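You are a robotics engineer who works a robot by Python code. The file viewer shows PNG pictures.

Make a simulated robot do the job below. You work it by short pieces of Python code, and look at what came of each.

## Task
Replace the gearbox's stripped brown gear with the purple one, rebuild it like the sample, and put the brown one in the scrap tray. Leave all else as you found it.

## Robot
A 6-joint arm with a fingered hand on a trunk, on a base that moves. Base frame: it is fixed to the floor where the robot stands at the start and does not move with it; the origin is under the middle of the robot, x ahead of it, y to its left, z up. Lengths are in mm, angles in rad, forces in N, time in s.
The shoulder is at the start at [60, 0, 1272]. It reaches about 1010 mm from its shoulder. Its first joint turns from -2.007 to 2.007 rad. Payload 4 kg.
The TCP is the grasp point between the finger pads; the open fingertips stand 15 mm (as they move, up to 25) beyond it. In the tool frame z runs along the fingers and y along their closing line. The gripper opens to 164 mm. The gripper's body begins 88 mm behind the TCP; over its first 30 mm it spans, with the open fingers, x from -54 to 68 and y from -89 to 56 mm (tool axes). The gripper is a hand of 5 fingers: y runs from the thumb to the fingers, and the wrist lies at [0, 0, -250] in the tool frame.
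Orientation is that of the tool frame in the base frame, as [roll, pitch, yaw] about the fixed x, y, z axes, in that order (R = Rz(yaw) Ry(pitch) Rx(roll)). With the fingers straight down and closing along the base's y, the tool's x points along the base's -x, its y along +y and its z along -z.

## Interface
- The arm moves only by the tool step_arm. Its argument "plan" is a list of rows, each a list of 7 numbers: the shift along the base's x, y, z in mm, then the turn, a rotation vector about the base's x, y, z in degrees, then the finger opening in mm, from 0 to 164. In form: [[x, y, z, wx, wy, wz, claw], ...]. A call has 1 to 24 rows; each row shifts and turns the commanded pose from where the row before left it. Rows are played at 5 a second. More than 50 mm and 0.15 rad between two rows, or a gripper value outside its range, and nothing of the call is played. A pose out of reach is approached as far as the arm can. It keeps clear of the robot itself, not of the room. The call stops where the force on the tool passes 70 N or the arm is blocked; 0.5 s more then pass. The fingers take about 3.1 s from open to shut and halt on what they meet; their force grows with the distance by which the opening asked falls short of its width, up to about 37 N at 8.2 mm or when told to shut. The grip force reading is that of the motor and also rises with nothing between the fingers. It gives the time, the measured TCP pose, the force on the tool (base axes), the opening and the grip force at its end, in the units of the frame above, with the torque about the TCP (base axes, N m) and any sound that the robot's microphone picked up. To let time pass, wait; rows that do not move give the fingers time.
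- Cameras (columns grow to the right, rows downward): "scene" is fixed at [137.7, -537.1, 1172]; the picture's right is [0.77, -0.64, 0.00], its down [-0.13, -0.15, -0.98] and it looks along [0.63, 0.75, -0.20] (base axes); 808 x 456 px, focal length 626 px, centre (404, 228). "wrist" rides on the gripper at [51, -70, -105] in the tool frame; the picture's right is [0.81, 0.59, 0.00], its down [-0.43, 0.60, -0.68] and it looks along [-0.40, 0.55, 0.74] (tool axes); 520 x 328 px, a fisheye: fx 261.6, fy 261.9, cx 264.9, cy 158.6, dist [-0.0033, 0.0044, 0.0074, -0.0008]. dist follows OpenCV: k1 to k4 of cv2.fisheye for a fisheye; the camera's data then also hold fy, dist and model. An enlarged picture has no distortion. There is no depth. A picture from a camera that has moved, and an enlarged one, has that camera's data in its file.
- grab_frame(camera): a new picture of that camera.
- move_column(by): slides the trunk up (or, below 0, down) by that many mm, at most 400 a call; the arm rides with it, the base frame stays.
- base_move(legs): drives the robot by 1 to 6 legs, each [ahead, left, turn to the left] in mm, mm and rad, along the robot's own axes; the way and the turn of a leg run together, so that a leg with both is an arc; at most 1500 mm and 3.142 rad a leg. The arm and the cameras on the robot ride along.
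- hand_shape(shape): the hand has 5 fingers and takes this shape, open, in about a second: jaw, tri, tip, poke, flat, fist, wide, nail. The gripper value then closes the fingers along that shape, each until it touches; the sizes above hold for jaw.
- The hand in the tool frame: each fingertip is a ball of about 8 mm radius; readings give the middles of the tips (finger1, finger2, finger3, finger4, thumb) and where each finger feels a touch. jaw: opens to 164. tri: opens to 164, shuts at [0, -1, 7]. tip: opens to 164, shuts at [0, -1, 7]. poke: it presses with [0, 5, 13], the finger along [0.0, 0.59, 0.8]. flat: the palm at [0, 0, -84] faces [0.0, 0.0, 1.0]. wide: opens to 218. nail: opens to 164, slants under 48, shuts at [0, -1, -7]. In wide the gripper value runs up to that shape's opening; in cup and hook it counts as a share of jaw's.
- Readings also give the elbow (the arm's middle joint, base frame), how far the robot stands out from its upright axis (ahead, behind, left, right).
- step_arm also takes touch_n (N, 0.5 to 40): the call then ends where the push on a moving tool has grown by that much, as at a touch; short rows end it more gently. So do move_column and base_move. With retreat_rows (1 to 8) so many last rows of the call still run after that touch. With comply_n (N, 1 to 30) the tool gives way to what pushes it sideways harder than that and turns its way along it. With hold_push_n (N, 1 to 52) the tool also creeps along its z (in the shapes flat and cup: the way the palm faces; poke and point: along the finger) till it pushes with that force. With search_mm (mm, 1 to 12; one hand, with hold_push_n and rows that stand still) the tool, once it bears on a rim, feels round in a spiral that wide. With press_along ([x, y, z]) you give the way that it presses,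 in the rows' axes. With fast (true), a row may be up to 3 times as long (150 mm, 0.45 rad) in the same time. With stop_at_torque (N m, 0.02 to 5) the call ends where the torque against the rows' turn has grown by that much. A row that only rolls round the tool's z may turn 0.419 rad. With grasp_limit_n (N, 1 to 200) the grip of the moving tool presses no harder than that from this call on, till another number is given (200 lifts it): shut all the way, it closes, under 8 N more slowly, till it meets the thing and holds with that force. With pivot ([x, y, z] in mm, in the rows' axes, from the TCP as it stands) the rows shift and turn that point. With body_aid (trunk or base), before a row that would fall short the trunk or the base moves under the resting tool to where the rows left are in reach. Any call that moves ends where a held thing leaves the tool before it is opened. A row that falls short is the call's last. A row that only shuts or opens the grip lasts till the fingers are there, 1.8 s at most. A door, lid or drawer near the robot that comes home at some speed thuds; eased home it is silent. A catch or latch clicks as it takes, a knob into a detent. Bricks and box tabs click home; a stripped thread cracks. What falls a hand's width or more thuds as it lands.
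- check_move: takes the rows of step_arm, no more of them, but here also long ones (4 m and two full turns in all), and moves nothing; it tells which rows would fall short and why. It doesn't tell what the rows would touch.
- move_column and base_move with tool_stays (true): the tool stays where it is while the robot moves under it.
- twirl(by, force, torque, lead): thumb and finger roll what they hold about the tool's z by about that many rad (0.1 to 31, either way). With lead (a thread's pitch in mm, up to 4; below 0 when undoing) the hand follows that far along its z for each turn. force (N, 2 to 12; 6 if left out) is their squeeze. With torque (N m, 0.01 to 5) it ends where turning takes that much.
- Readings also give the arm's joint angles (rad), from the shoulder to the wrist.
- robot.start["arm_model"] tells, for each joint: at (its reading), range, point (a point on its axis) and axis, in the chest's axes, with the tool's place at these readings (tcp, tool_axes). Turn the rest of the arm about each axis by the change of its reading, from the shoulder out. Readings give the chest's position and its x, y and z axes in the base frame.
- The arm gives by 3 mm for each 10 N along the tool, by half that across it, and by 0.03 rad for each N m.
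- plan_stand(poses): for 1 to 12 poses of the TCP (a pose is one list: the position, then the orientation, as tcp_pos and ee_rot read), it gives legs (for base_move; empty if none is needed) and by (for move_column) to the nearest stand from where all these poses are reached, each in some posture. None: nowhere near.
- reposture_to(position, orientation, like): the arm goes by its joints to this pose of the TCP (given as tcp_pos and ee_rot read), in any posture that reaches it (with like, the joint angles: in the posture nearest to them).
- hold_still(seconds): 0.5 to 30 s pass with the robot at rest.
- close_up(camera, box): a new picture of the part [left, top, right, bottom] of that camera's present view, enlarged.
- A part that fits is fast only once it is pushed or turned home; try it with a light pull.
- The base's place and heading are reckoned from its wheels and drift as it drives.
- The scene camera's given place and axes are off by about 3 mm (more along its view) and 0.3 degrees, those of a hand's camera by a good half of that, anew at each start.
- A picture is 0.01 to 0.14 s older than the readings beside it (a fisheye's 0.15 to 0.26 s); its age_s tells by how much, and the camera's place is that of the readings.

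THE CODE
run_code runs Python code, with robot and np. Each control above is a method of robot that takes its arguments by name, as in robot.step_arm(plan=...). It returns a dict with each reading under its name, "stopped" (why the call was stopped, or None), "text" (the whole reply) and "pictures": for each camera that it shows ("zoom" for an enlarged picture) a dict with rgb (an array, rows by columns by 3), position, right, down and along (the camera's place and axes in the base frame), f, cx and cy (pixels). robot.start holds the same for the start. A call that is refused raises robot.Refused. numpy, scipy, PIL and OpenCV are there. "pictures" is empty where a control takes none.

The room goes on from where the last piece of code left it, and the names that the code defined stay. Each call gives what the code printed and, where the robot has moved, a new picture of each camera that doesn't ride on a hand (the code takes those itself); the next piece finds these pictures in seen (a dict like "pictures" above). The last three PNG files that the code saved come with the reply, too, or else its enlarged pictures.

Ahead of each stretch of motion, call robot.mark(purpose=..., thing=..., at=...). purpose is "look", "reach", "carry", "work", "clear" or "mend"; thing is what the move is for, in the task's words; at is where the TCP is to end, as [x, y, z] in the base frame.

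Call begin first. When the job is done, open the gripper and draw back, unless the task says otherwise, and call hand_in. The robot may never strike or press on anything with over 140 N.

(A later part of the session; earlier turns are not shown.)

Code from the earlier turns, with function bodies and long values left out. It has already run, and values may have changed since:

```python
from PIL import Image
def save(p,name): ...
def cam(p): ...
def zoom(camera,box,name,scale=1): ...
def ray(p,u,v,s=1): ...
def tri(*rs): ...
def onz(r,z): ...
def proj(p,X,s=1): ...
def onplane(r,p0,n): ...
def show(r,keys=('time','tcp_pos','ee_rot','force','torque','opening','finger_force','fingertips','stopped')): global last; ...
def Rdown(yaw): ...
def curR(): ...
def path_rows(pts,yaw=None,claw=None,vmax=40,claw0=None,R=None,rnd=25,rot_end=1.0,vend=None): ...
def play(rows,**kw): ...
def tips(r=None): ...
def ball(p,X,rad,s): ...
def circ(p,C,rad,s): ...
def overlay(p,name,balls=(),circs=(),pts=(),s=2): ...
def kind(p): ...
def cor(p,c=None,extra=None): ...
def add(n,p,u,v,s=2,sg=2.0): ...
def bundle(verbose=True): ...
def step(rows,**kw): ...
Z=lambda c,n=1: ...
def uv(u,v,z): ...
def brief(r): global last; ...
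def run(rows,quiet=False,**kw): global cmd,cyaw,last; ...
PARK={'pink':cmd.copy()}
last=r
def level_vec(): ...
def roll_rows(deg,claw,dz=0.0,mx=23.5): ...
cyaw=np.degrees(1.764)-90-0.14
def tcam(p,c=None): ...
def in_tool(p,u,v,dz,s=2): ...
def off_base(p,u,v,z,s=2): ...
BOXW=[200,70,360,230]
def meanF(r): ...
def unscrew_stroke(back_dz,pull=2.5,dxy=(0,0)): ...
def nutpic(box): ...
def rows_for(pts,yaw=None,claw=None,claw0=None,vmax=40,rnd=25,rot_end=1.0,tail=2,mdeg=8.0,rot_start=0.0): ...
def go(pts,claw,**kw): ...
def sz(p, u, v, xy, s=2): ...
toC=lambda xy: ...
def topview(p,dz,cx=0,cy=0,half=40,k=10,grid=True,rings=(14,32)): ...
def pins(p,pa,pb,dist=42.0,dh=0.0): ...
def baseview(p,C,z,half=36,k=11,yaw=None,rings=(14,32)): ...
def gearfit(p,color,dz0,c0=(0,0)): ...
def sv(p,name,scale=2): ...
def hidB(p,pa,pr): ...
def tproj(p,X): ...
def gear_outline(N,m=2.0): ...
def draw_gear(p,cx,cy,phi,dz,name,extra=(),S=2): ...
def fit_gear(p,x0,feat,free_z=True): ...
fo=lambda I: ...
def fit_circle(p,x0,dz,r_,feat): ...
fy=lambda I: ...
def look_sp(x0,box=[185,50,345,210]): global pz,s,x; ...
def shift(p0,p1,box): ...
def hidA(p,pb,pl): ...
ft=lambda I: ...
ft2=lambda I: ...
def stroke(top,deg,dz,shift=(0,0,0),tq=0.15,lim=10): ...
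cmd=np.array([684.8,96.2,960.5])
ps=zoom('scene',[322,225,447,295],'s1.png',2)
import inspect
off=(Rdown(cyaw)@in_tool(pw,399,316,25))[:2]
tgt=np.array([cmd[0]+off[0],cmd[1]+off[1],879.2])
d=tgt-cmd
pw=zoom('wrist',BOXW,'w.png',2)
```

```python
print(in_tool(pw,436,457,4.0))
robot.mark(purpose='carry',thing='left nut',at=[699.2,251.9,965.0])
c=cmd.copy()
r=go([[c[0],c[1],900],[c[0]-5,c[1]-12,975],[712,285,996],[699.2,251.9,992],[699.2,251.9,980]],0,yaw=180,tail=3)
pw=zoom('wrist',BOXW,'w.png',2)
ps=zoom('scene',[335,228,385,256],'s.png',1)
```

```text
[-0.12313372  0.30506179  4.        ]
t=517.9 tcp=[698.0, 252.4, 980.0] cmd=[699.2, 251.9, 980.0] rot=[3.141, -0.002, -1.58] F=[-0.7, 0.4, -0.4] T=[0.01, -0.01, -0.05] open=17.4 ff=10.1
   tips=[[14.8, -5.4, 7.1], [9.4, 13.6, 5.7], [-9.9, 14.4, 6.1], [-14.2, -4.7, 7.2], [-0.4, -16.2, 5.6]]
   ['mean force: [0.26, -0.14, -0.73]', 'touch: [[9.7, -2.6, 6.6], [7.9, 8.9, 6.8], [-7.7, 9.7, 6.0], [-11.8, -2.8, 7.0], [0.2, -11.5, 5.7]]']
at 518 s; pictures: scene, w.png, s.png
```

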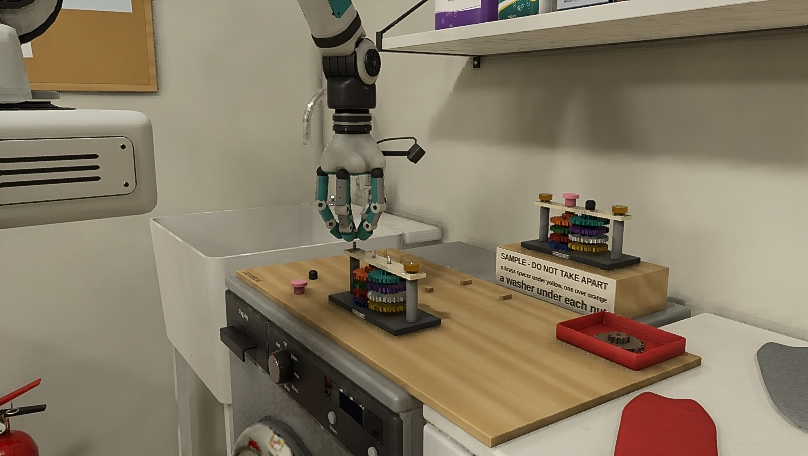

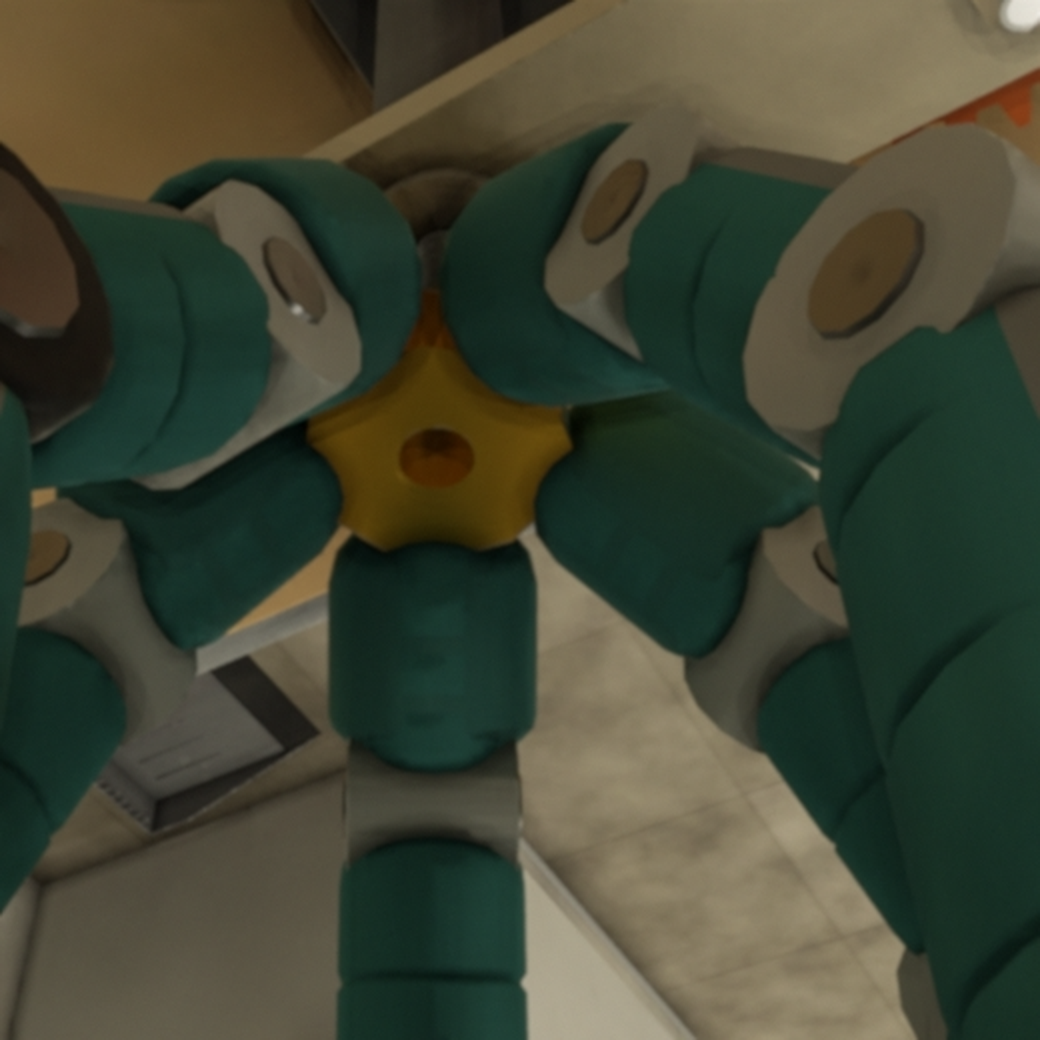

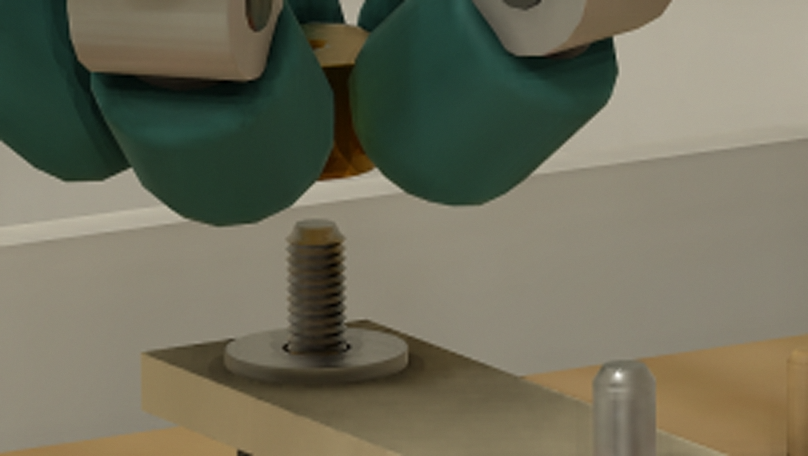

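```python
ps=zoom('scene',[340,225,370,255],'s.png',2)
pw2=zoom('wrist',[245,85,290,130],'w2.png',2)
T=np.array(last['tcp_pos'])
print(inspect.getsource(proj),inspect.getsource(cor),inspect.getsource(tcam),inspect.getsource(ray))
print(ps['rgb'].shape,pw2['rgb'].shape)
```

```text
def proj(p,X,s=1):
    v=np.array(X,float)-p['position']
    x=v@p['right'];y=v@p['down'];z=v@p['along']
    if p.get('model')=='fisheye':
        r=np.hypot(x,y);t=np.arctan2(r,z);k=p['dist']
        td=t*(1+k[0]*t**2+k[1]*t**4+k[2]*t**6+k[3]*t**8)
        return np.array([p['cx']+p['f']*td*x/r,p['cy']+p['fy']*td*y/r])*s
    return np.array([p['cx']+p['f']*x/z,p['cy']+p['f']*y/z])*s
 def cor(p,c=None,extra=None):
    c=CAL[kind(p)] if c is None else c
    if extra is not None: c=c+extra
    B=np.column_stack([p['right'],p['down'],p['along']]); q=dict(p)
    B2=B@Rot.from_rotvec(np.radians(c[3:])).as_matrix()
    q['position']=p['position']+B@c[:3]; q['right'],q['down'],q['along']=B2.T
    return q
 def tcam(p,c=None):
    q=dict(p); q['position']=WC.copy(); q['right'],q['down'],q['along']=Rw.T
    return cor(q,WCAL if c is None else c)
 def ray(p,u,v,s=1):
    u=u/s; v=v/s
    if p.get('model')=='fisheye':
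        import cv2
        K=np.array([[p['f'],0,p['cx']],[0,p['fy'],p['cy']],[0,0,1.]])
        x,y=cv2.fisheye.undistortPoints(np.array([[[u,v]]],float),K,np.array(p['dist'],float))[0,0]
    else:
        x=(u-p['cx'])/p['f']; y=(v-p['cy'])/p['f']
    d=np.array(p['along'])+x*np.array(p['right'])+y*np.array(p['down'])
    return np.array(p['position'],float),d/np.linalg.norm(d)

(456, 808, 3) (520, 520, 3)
at 518 s; pictures: s.png, w2.png
```

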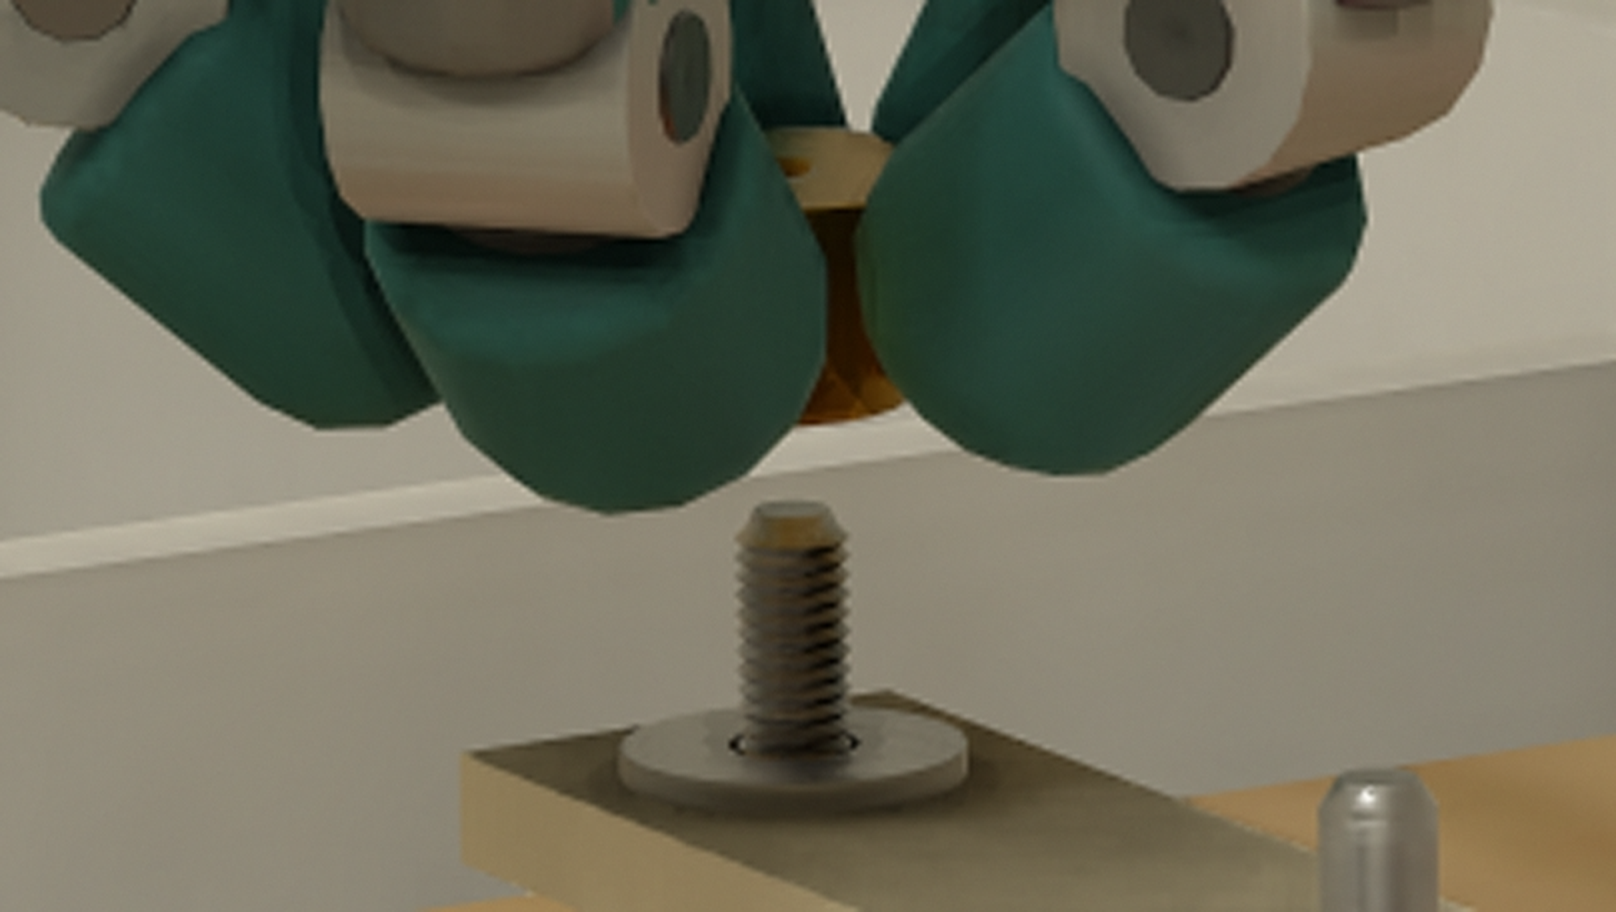

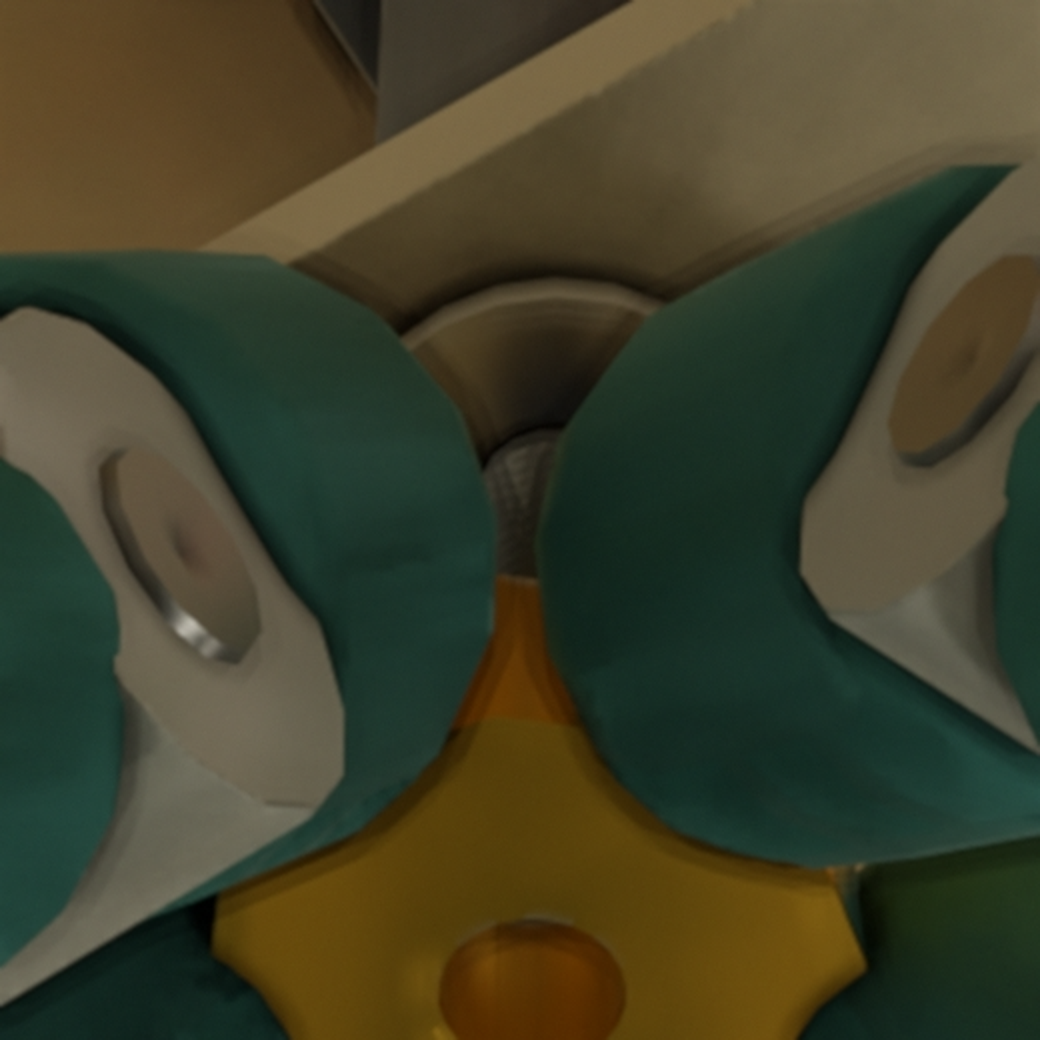

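```python
for nm,(u,v,dz) in {'holeL':(440,992,4),'holeR':(627,992,4),'holeT':(533,918,4),'nutL':(213,945,4),'nutR':(866,966,4)}.items(): print(nm,in_tool(pw2,u,v,dz).round(2))
dzw=980-944.4
P=np.array([in_tool(pw2,u,v,dzw) for u,v in [(415,348),(450,322),(500,303),(550,297),(600,302),(645,316)]])
print(P.round(2))
from scipy.optimize import least_squares
s=least_squares(lambda c:np.linalg.norm(P[:,:2]-c,axis=1)-9.05,[0,0]); print('washer c',s.x,s.fun.round(2))
P2=np.array([in_tool(pw2,u,v,dzw) for u,v in [(484,465),(500,444),(525,431),(555,426)]])
s2=least_squares(lambda c:np.linalg.norm(P2[:,:2]-c,axis=1)-3.3,[0,0]); print('washer hole c',s2.x,s2.fun.round(2))
print(Rdown(cyaw))
print(proj(cor(ps),T+[0,0,-4],2),proj(cor(ps),[699.2,251.9,957],2), sz(ps,793,508,[699.2,251.9]),sz(ps,810,166,[699.2,251.9]))
# overlay of the washer
from PIL import ImageDraw
im=Image.fromarray(pw2['rgb']).resize((1040,1040),Image.LANCZOS); dr=ImageDraw.Draw(im)
tc=tcam(pw2)
for c,rad,dz,col in [(s.x,9.05,dzw,'red'),(s.x,3.3,dzw,'red'),((0,0),9.05,dzw,'cyan'),((0,0),3.3,dzw,'cyan')]:
    pts=[tuple(proj(tc,[c[0]+rad*np.cos(a),c[1]+rad*np.sin(a),dz],2)) for a in np.linspace(0,6.29,60)]; dr.line(pts,fill=col)
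im.save('o.png')
```

```text
holeL [-2.78 -1.62  4.  ]
holeR [2.65 2.32 4.  ]
holeT [ 1.84 -2.36  4.  ]
nutL [-8.05 -8.06  4.  ]
nutR [10.21  6.37  4.  ]
[[ 1.1  -8.96 35.6 ]
 [ 2.93 -9.07 35.6 ]
 [ 5.05 -8.57 35.6 ]
 [ 6.82 -7.61 35.6 ]
 [ 8.32 -6.25 35.6 ]
 [ 9.43 -4.68 35.6 ]]
washer c [ 1.73845048 -0.05449239] [-0.12  0.04  0.08  0.05 -0.01 -0.08]
washer hole c [ 1.70857346 -0.06882891] [-0.03  0.04 -0.   -0.01]
[[-1.2246468e-16 -1.0000000e+00  0.0000000e+00]
 [-1.0000000e+00  1.2246468e-16  0.0000000e+00]
 [-0.0000000e+00  0.0000000e+00 -1.0000000e+00]]
[761.58342971 153.19752125] [791.07284761 511.19562316] (np.float64(957.1), 0.1) (np.float64(975.2), 1.2)
at 518 s; pictures: o.png
```

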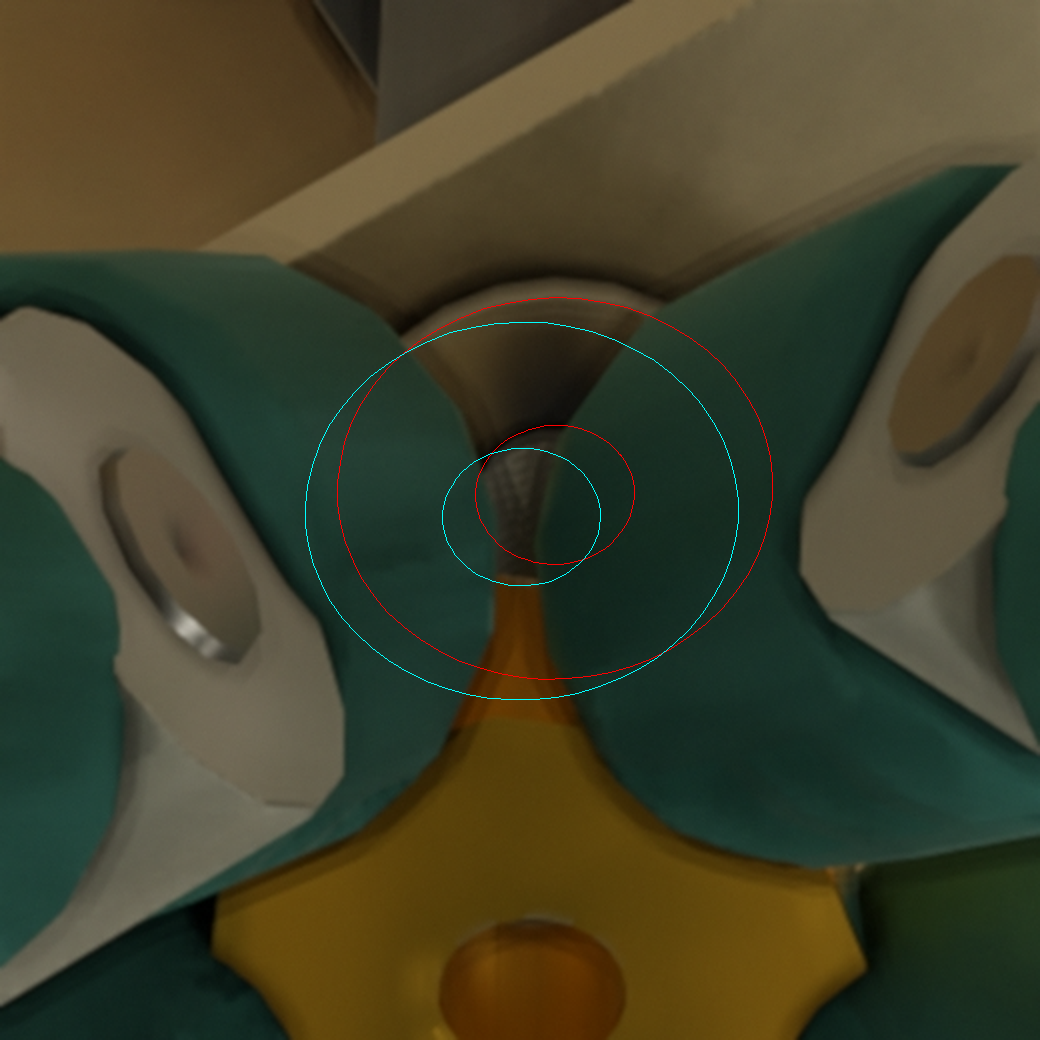

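```python
r=run([[0.8,-1.5,-1.5,0,0,0,0],[0.5,-1.0,-1.5,0,0,0,0]]+Z(0,3))
ps=zoom('scene',[340,225,370,255],'s.png',2)
pw2=zoom('wrist',[245,85,290,130],'w2.png',2)
```

```text
t=519.0 tcp=[699.2, 250.1, 976.4] cmd=[700.5, 249.4, 977.0] rot=[3.141, -0.002, -1.58] F=[0.6, -0.4, -0.1] T=[0.01, -0.01, -0.01] open=17.4 ff=9.9
   tips=[[14.8, -5.4, 7.1], [9.4, 13.6, 5.7], [-9.9, 14.4, 6.1], [-14.2, -4.7, 7.2], [-0.4, -16.2, 5.6]]
   ['mean force: [0.4, 0.28, -0.4]', 'touch: [[10.1, -3.1, 6.7], [7.9, 9.2, 7.2], [-7.4, 10.0, 5.4], [-10.9, -2.8, 7.0], [-0.4, -10.5, 5.7]]']
at 519 s; pictures: scene, s.png, w2.png
```

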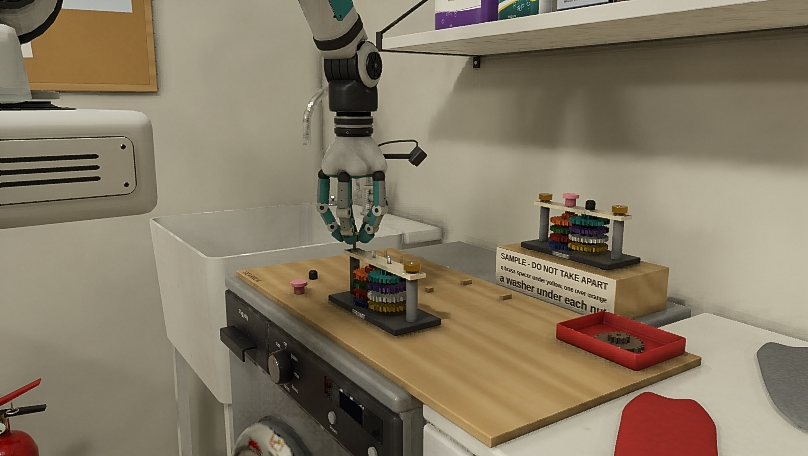

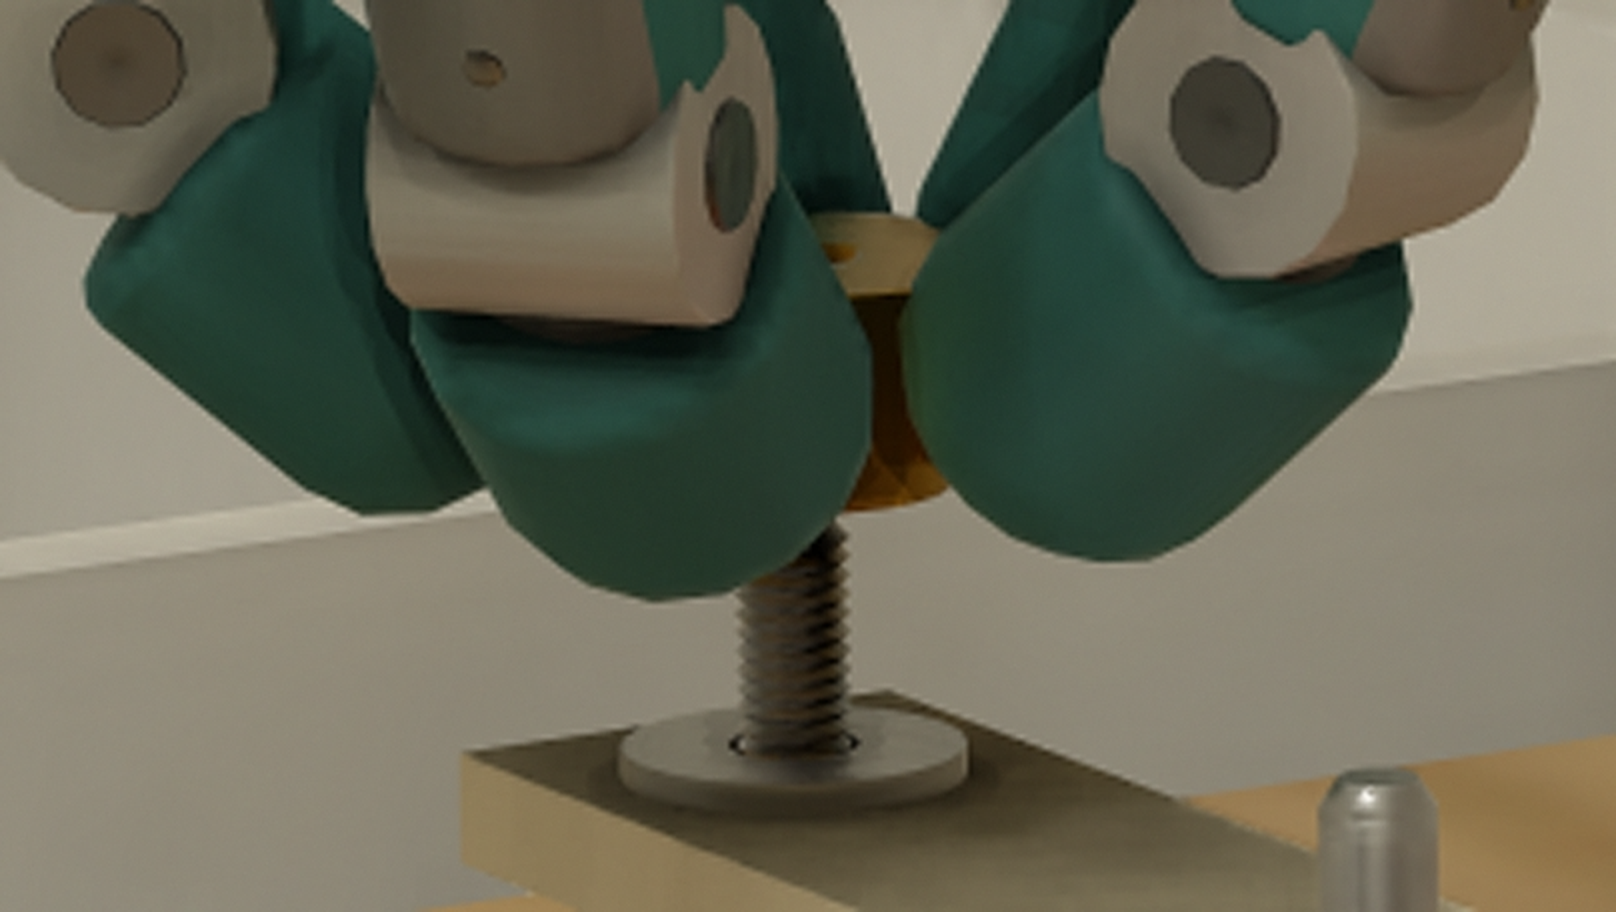

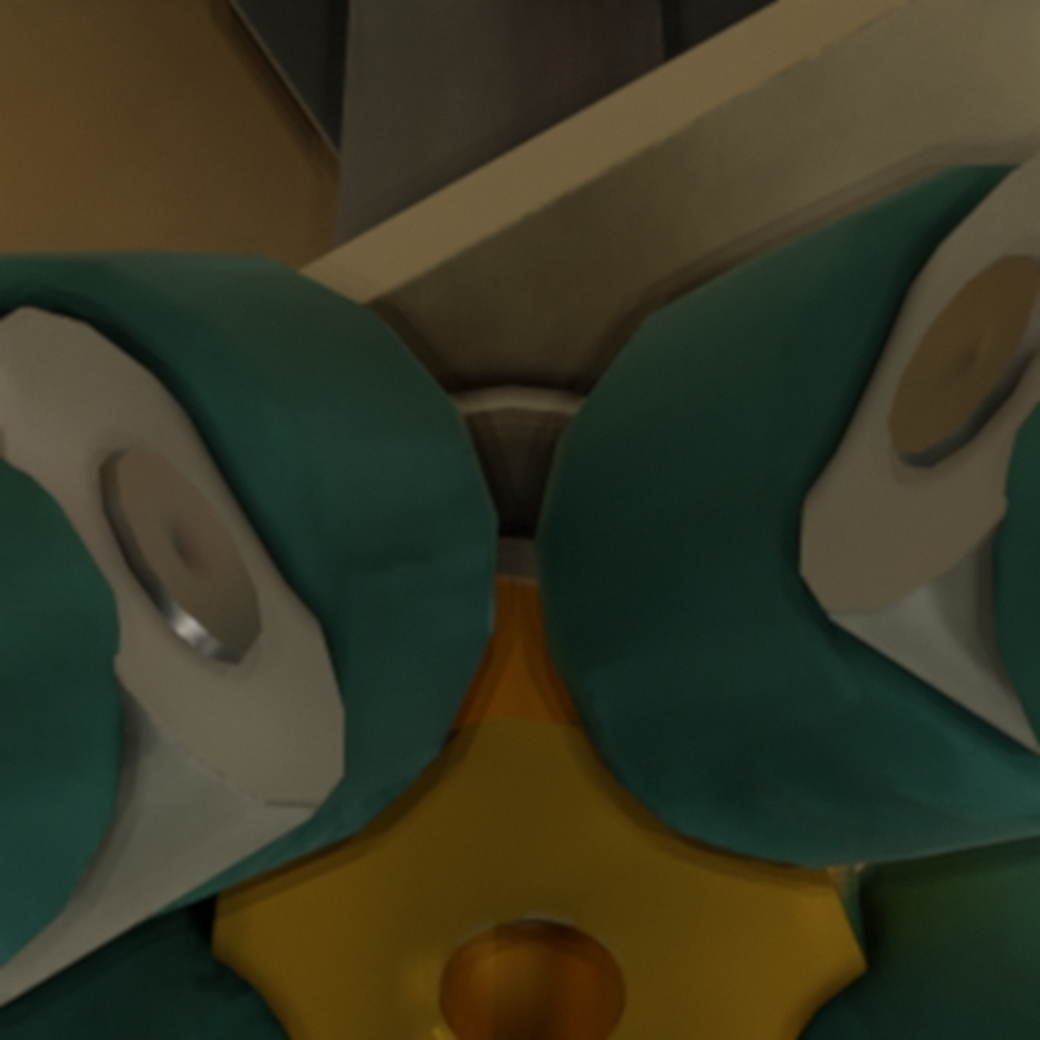

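```python
r=run([[0,0,-2,0,0,0,0]]*5+[[0,0,-1,0,0,0,0]]*4+Z(0,2),touch_n=3)
ps=zoom('scene',[340,225,370,255],'s.png',1)
pw=zoom('wrist',BOXW,'w.png',2)
```

```text
t=520.2 tcp=[700.0, 249.7, 973.4] cmd=[700.5, 249.4, 973.4] rot=[3.141, 0.0, -1.58] F=[0.0, 1.9, 1.1] T=[0.03, -0.04, 0.0] open=17.6 ff=9.8
   tips=[[14.7, -6.5, 6.6], [11.7, 14.0, 6.5], [-9.9, 14.4, 6.1], [-15.7, -3.2, 7.4], [-0.4, -16.2, 5.6]]
   ['touch: [[10.0, -2.7, 6.6], [8.4, 9.8, 6.5], [-8.5, 9.9, 6.4], [-11.0, -1.7, 6.5], [-1.4, -10.9, 6.7]]', "stopped in row 3: the force on the tool changed by as much as was asked; the commanded pose now lies on the row's line, as far along as the tool got"]
at 520 s; pictures: scene, s.png, w.png
```

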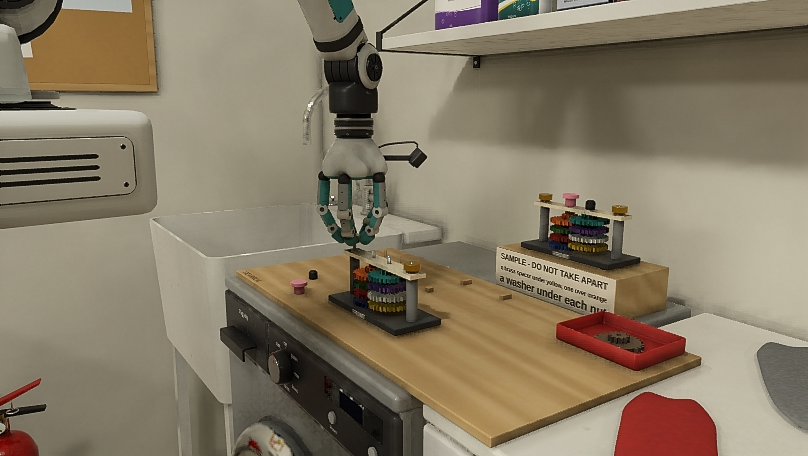

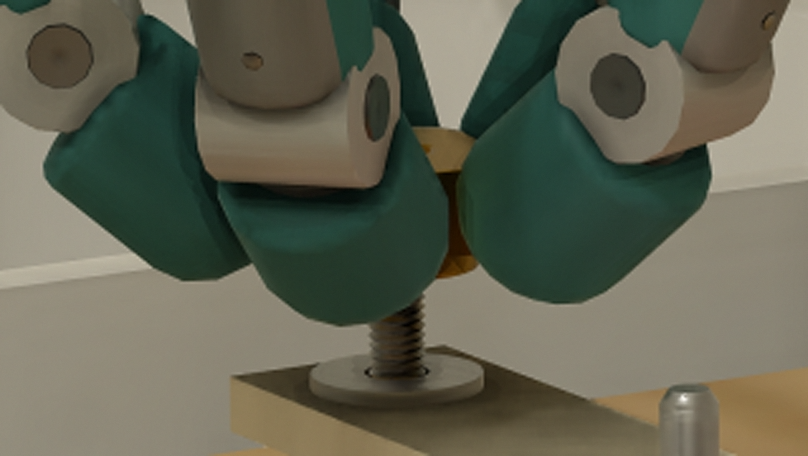

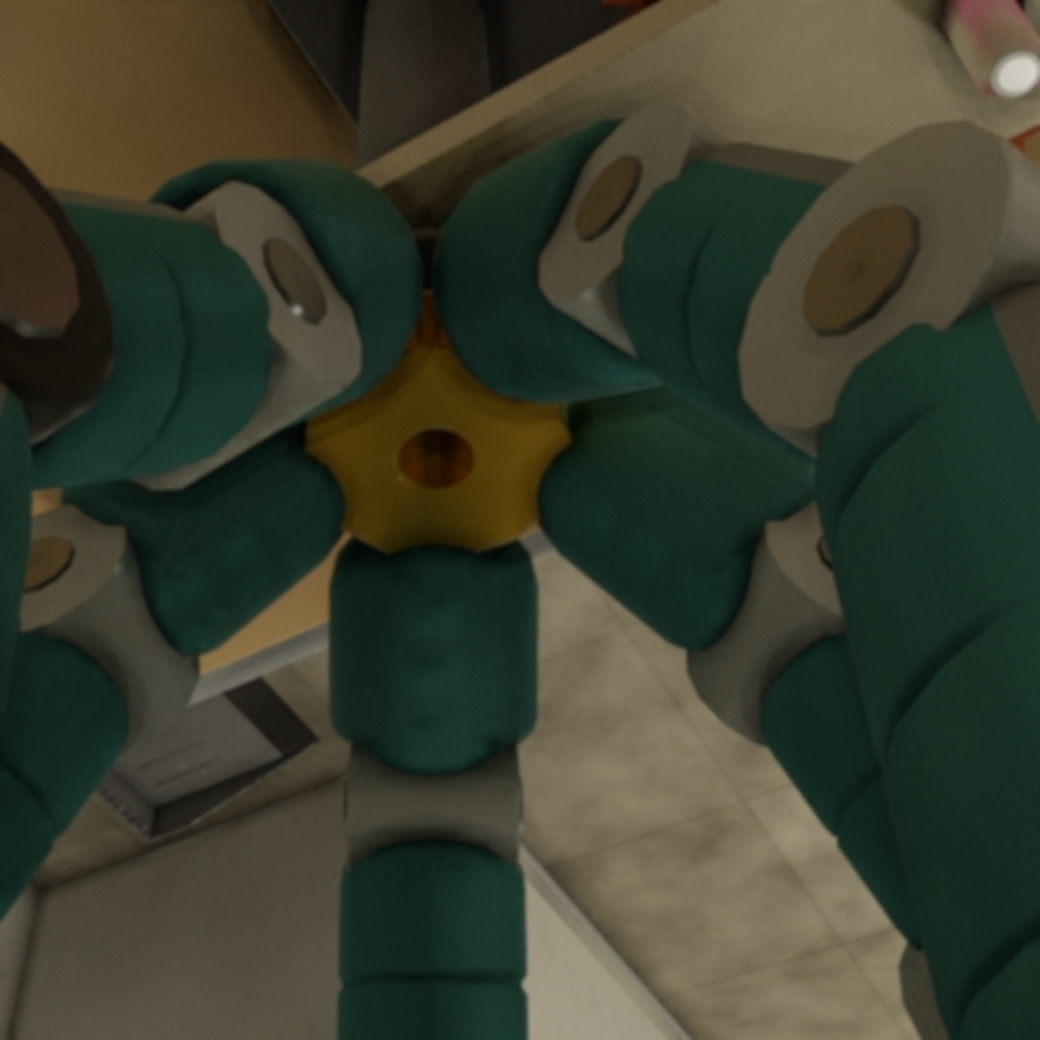

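```python
r=run([[-0.2,0.8,0,0,0,0,0]]+[[0,0,-1.5,0,0,0,0]]*7+Z(0,2),touch_n=3.5)
ps=zoom('scene',[340,225,370,255],'s.png',1)
pw=zoom('wrist',BOXW,'w.png',2)
```

```text
t=522.3 tcp=[699.7, 251.2, 965.0] cmd=[700.3, 250.2, 965.0] rot=[-3.14, -0.002, -1.58] F=[1.6, 1.5, -2.6] T=[-0.01, -0.02, 0.03] open=17.6 ff=10.0
   tips=[[15.2, -5.0, 7.9], [9.3, 14.3, 6.6], [-9.9, 14.4, 6.1], [-14.8, -4.8, 7.4], [-0.4, -16.2, 5.6]]
   ['touch: [[10.5, -2.8, 6.0], [8.4, 9.0, 7.9], [-8.9, 9.7, 5.9], [-11.1, -2.9, 6.8], [-0.2, -11.1, 6.3]]', "stopped in row 8: the force on the tool changed by as much as was asked; the commanded pose now lies on the row's line, as far along as the tool got"]
at 522 s; pictures: scene, s.png, w.png
```

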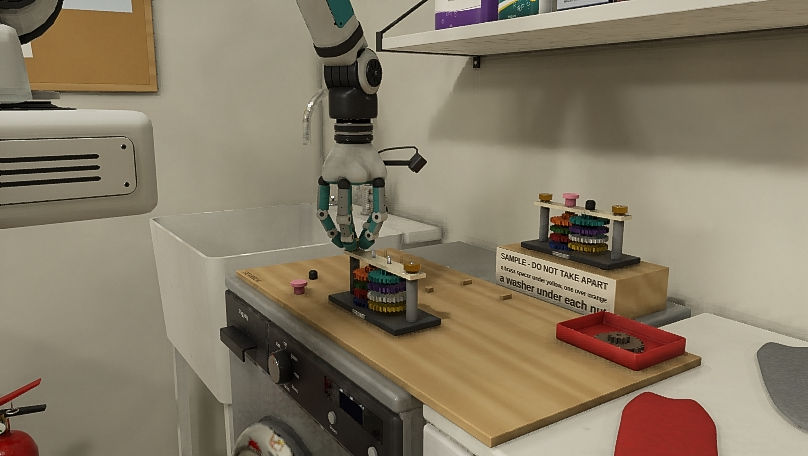

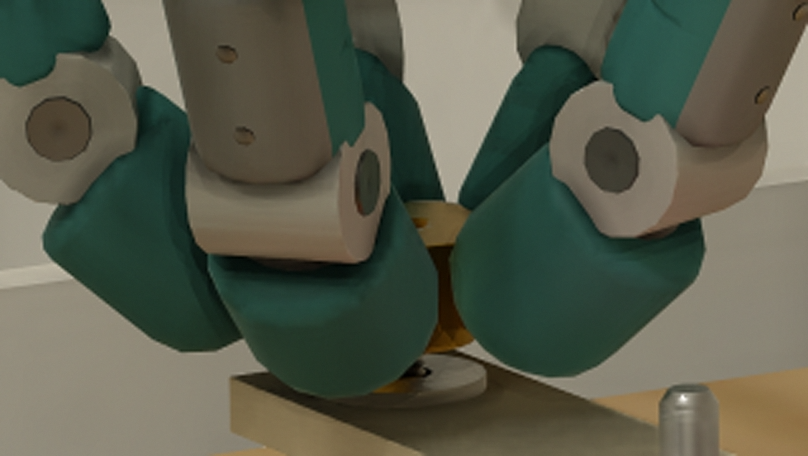

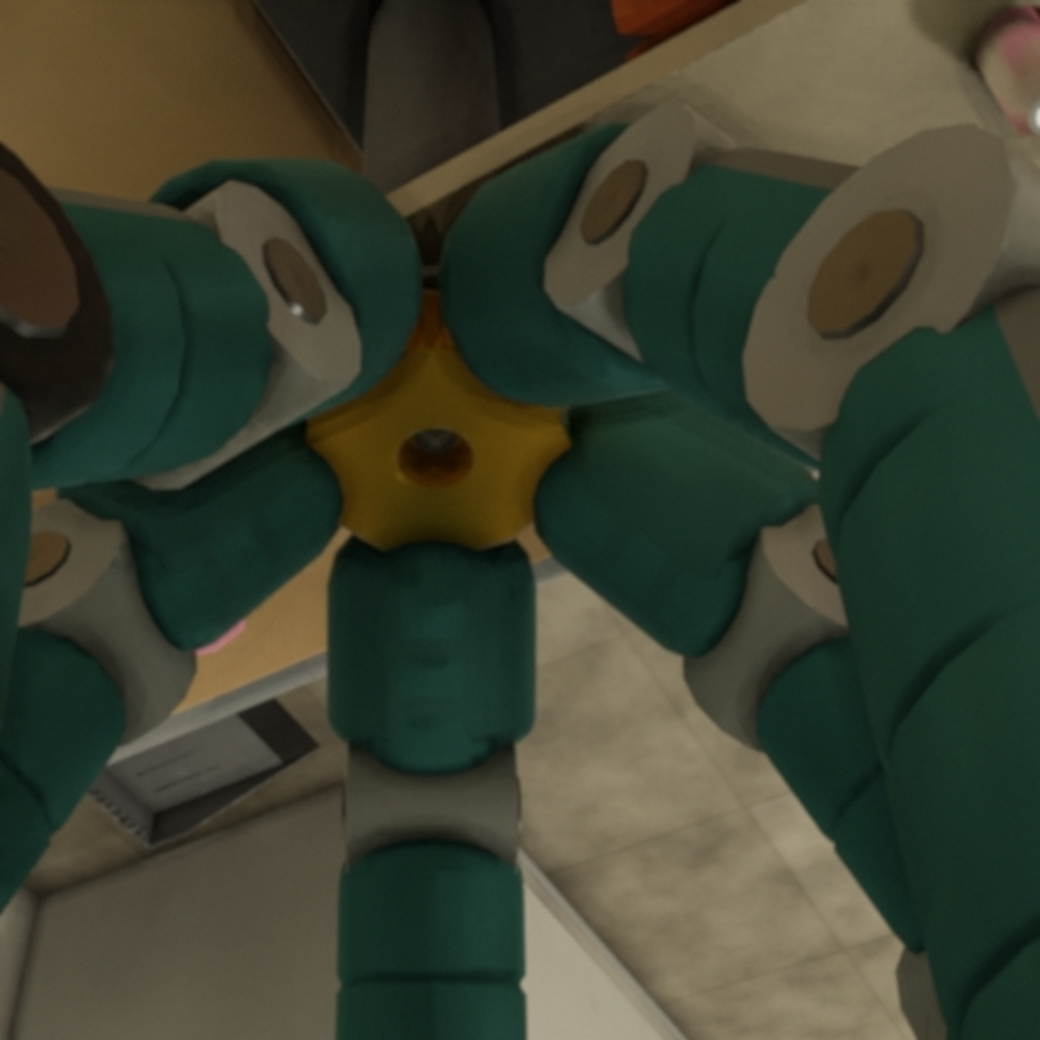

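```python
robot.mark(purpose='work',thing='left nut',at=[700.5,250.8,960.5])
rows=roll_rows(-320,0,-1.5); rows[0][0]+=0.3; rows[0][1]+=0.7
r=run(rows+Z(0,2),stop_at_torque=0.15); print(cyaw)
ps=zoom('scene',[340,225,370,255],'s.png',1)
pw=zoom('wrist',BOXW,'w.png',2)
```

```text
t=525.8 tcp=[698.4, 251.1, 964.0] cmd=[700.6, 250.9, 963.5] rot=[3.14, 0.003, -0.883] F=[1.0, 2.8, 0.0] T=[0.06, 0.03, 0.0] open=18.4 ff=9.7
   tips=[[14.4, -5.6, 6.1], [10.1, 14.6, 5.9], [-11.1, 14.3, 6.2], [-14.8, -4.8, 7.4], [-0.4, -16.2, 5.6]]
   ['mean force: [0.32, 2.02, -0.44]', 'touch: [[10.3, -3.3, 5.8], [8.3, 10.5, 6.1], [-9.3, 9.1, 6.2], [-10.5, -3.2, 7.0], [-1.3, -11.2, 5.6]]']
-139.99999999999994
at 526 s; pictures: scene, s.png, w.png
```

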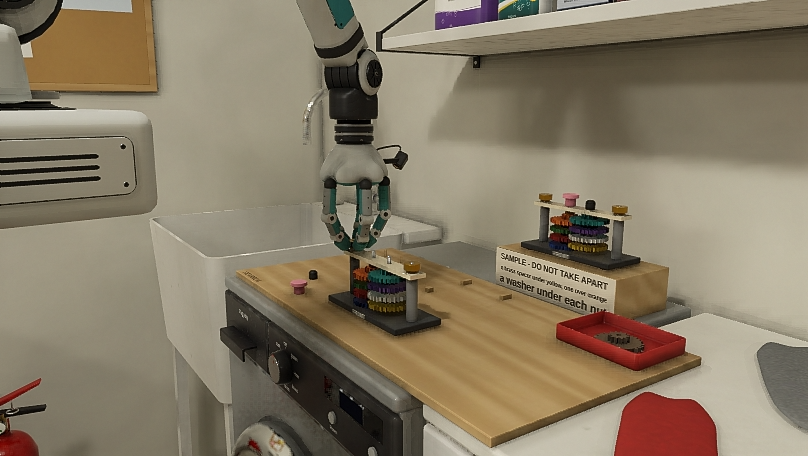

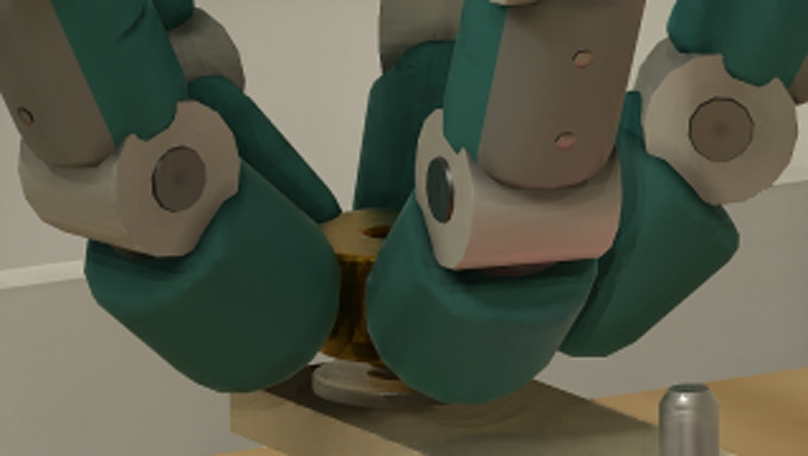

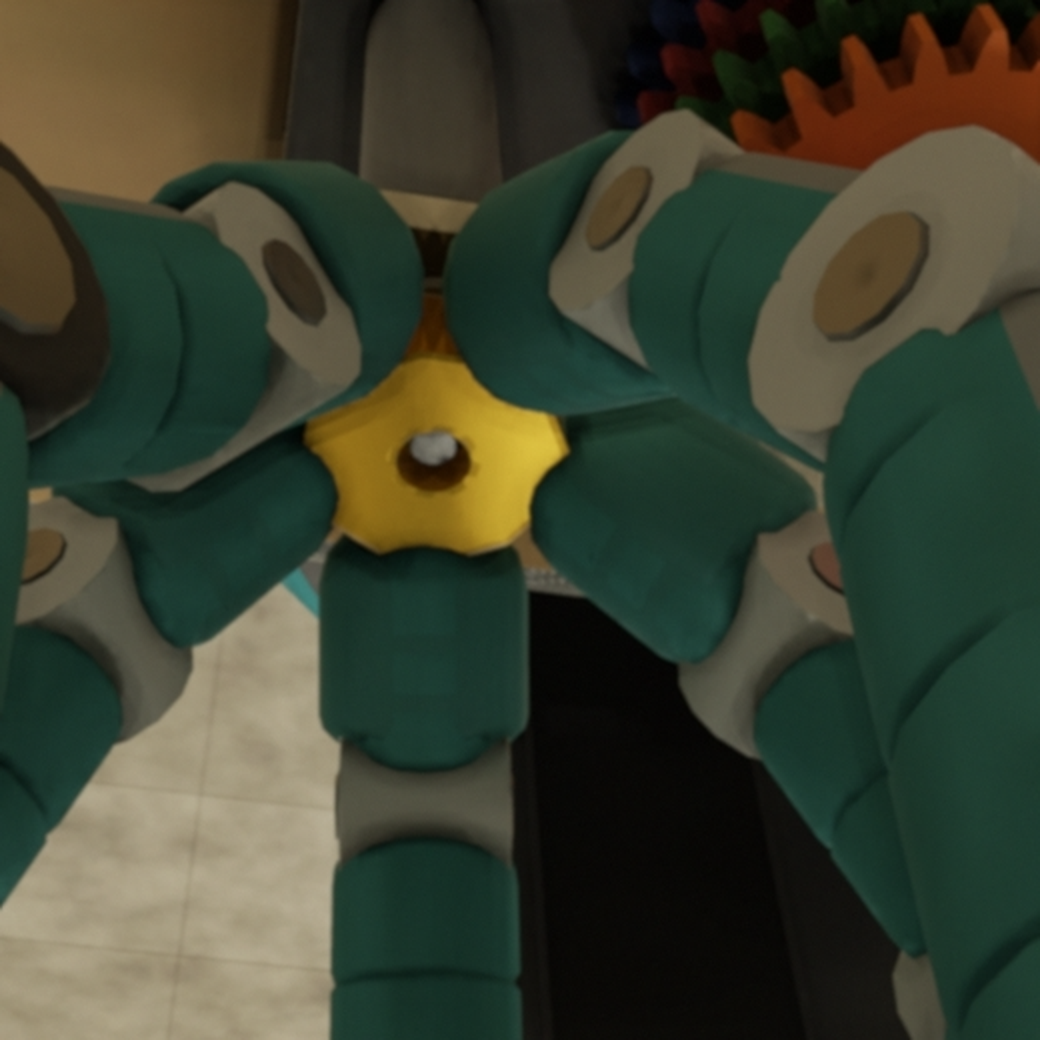

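```python
r=stroke(180,-320,-0.85,shift=(0,0.8,0))
ps=zoom('scene',[340,225,370,255],'s.png',1)
pw=zoom('wrist',BOXW,'w.png',2)
```

```text
t=530.3 tcp=[699.6, 252.4, 963.7] cmd=[700.6, 251.7, 963.5] rot=[3.138, 0.001, -1.573] F=[0.9, 0.3, -0.4] T=[0.0, 0.02, 0.02] open=34.7 ff=0.0
   tips=[[23.2, -7.3, 5.1], [13.8, 19.9, 6.0], [-14.7, 20.2, 6.0], [-24.3, -7.5, 7.0], [0.1, -25.0, 6.1]]
   []
t=531.9 tcp=[699.4, 252.2, 963.3] cmd=[700.6, 251.7, 963.5] rot=[3.138, 0.001, -1.575] F=[0.2, -0.4, 0.0] T=[-0.01, 0.0, -0.01] open=20.0 ff=7.1
   tips=[[16.2, -4.7, 7.6], [11.4, 15.1, 5.6], [-10.8, 13.2, 5.8], [-14.4, -5.2, 5.3], [-0.4, -17.0, 6.8]]
   ['mean force: [-0.23, -0.29, 0.32]', 'touch: [[10.3, -4.1, 6.8], [7.4, 10.2, 5.7], [-8.0, 8.9, 6.7], [-9.7, -3.3, 6.0], [1.7, -11.0, 5.6]]']
t=535.8 tcp=[698.2, 252.2, 962.1] cmd=[700.6, 251.7, 962.6] rot=[3.142, 0.003, -0.88] F=[2.3, 2.6, -0.2] T=[0.01, -0.02, 0.04] open=20.3 ff=10.1
   tips=[[16.2, -4.7, 7.6], [11.4, 15.1, 5.6], [-10.8, 13.2, 5.8], [-14.0, -6.2, 5.8], [-0.4, -17.0, 6.8]]
   ['mean force: [0.68, 1.78, 0.24]', 'touch: [[9.8, -2.5, 7.0], [8.3, 10.3, 6.5], [-8.0, 8.5, 6.0], [-10.1, -1.9, 6.2], [1.6, -11.7, 6.0]]']
  yaw -140.0
at 536 s; pictures: scene, s.png, w.png
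```

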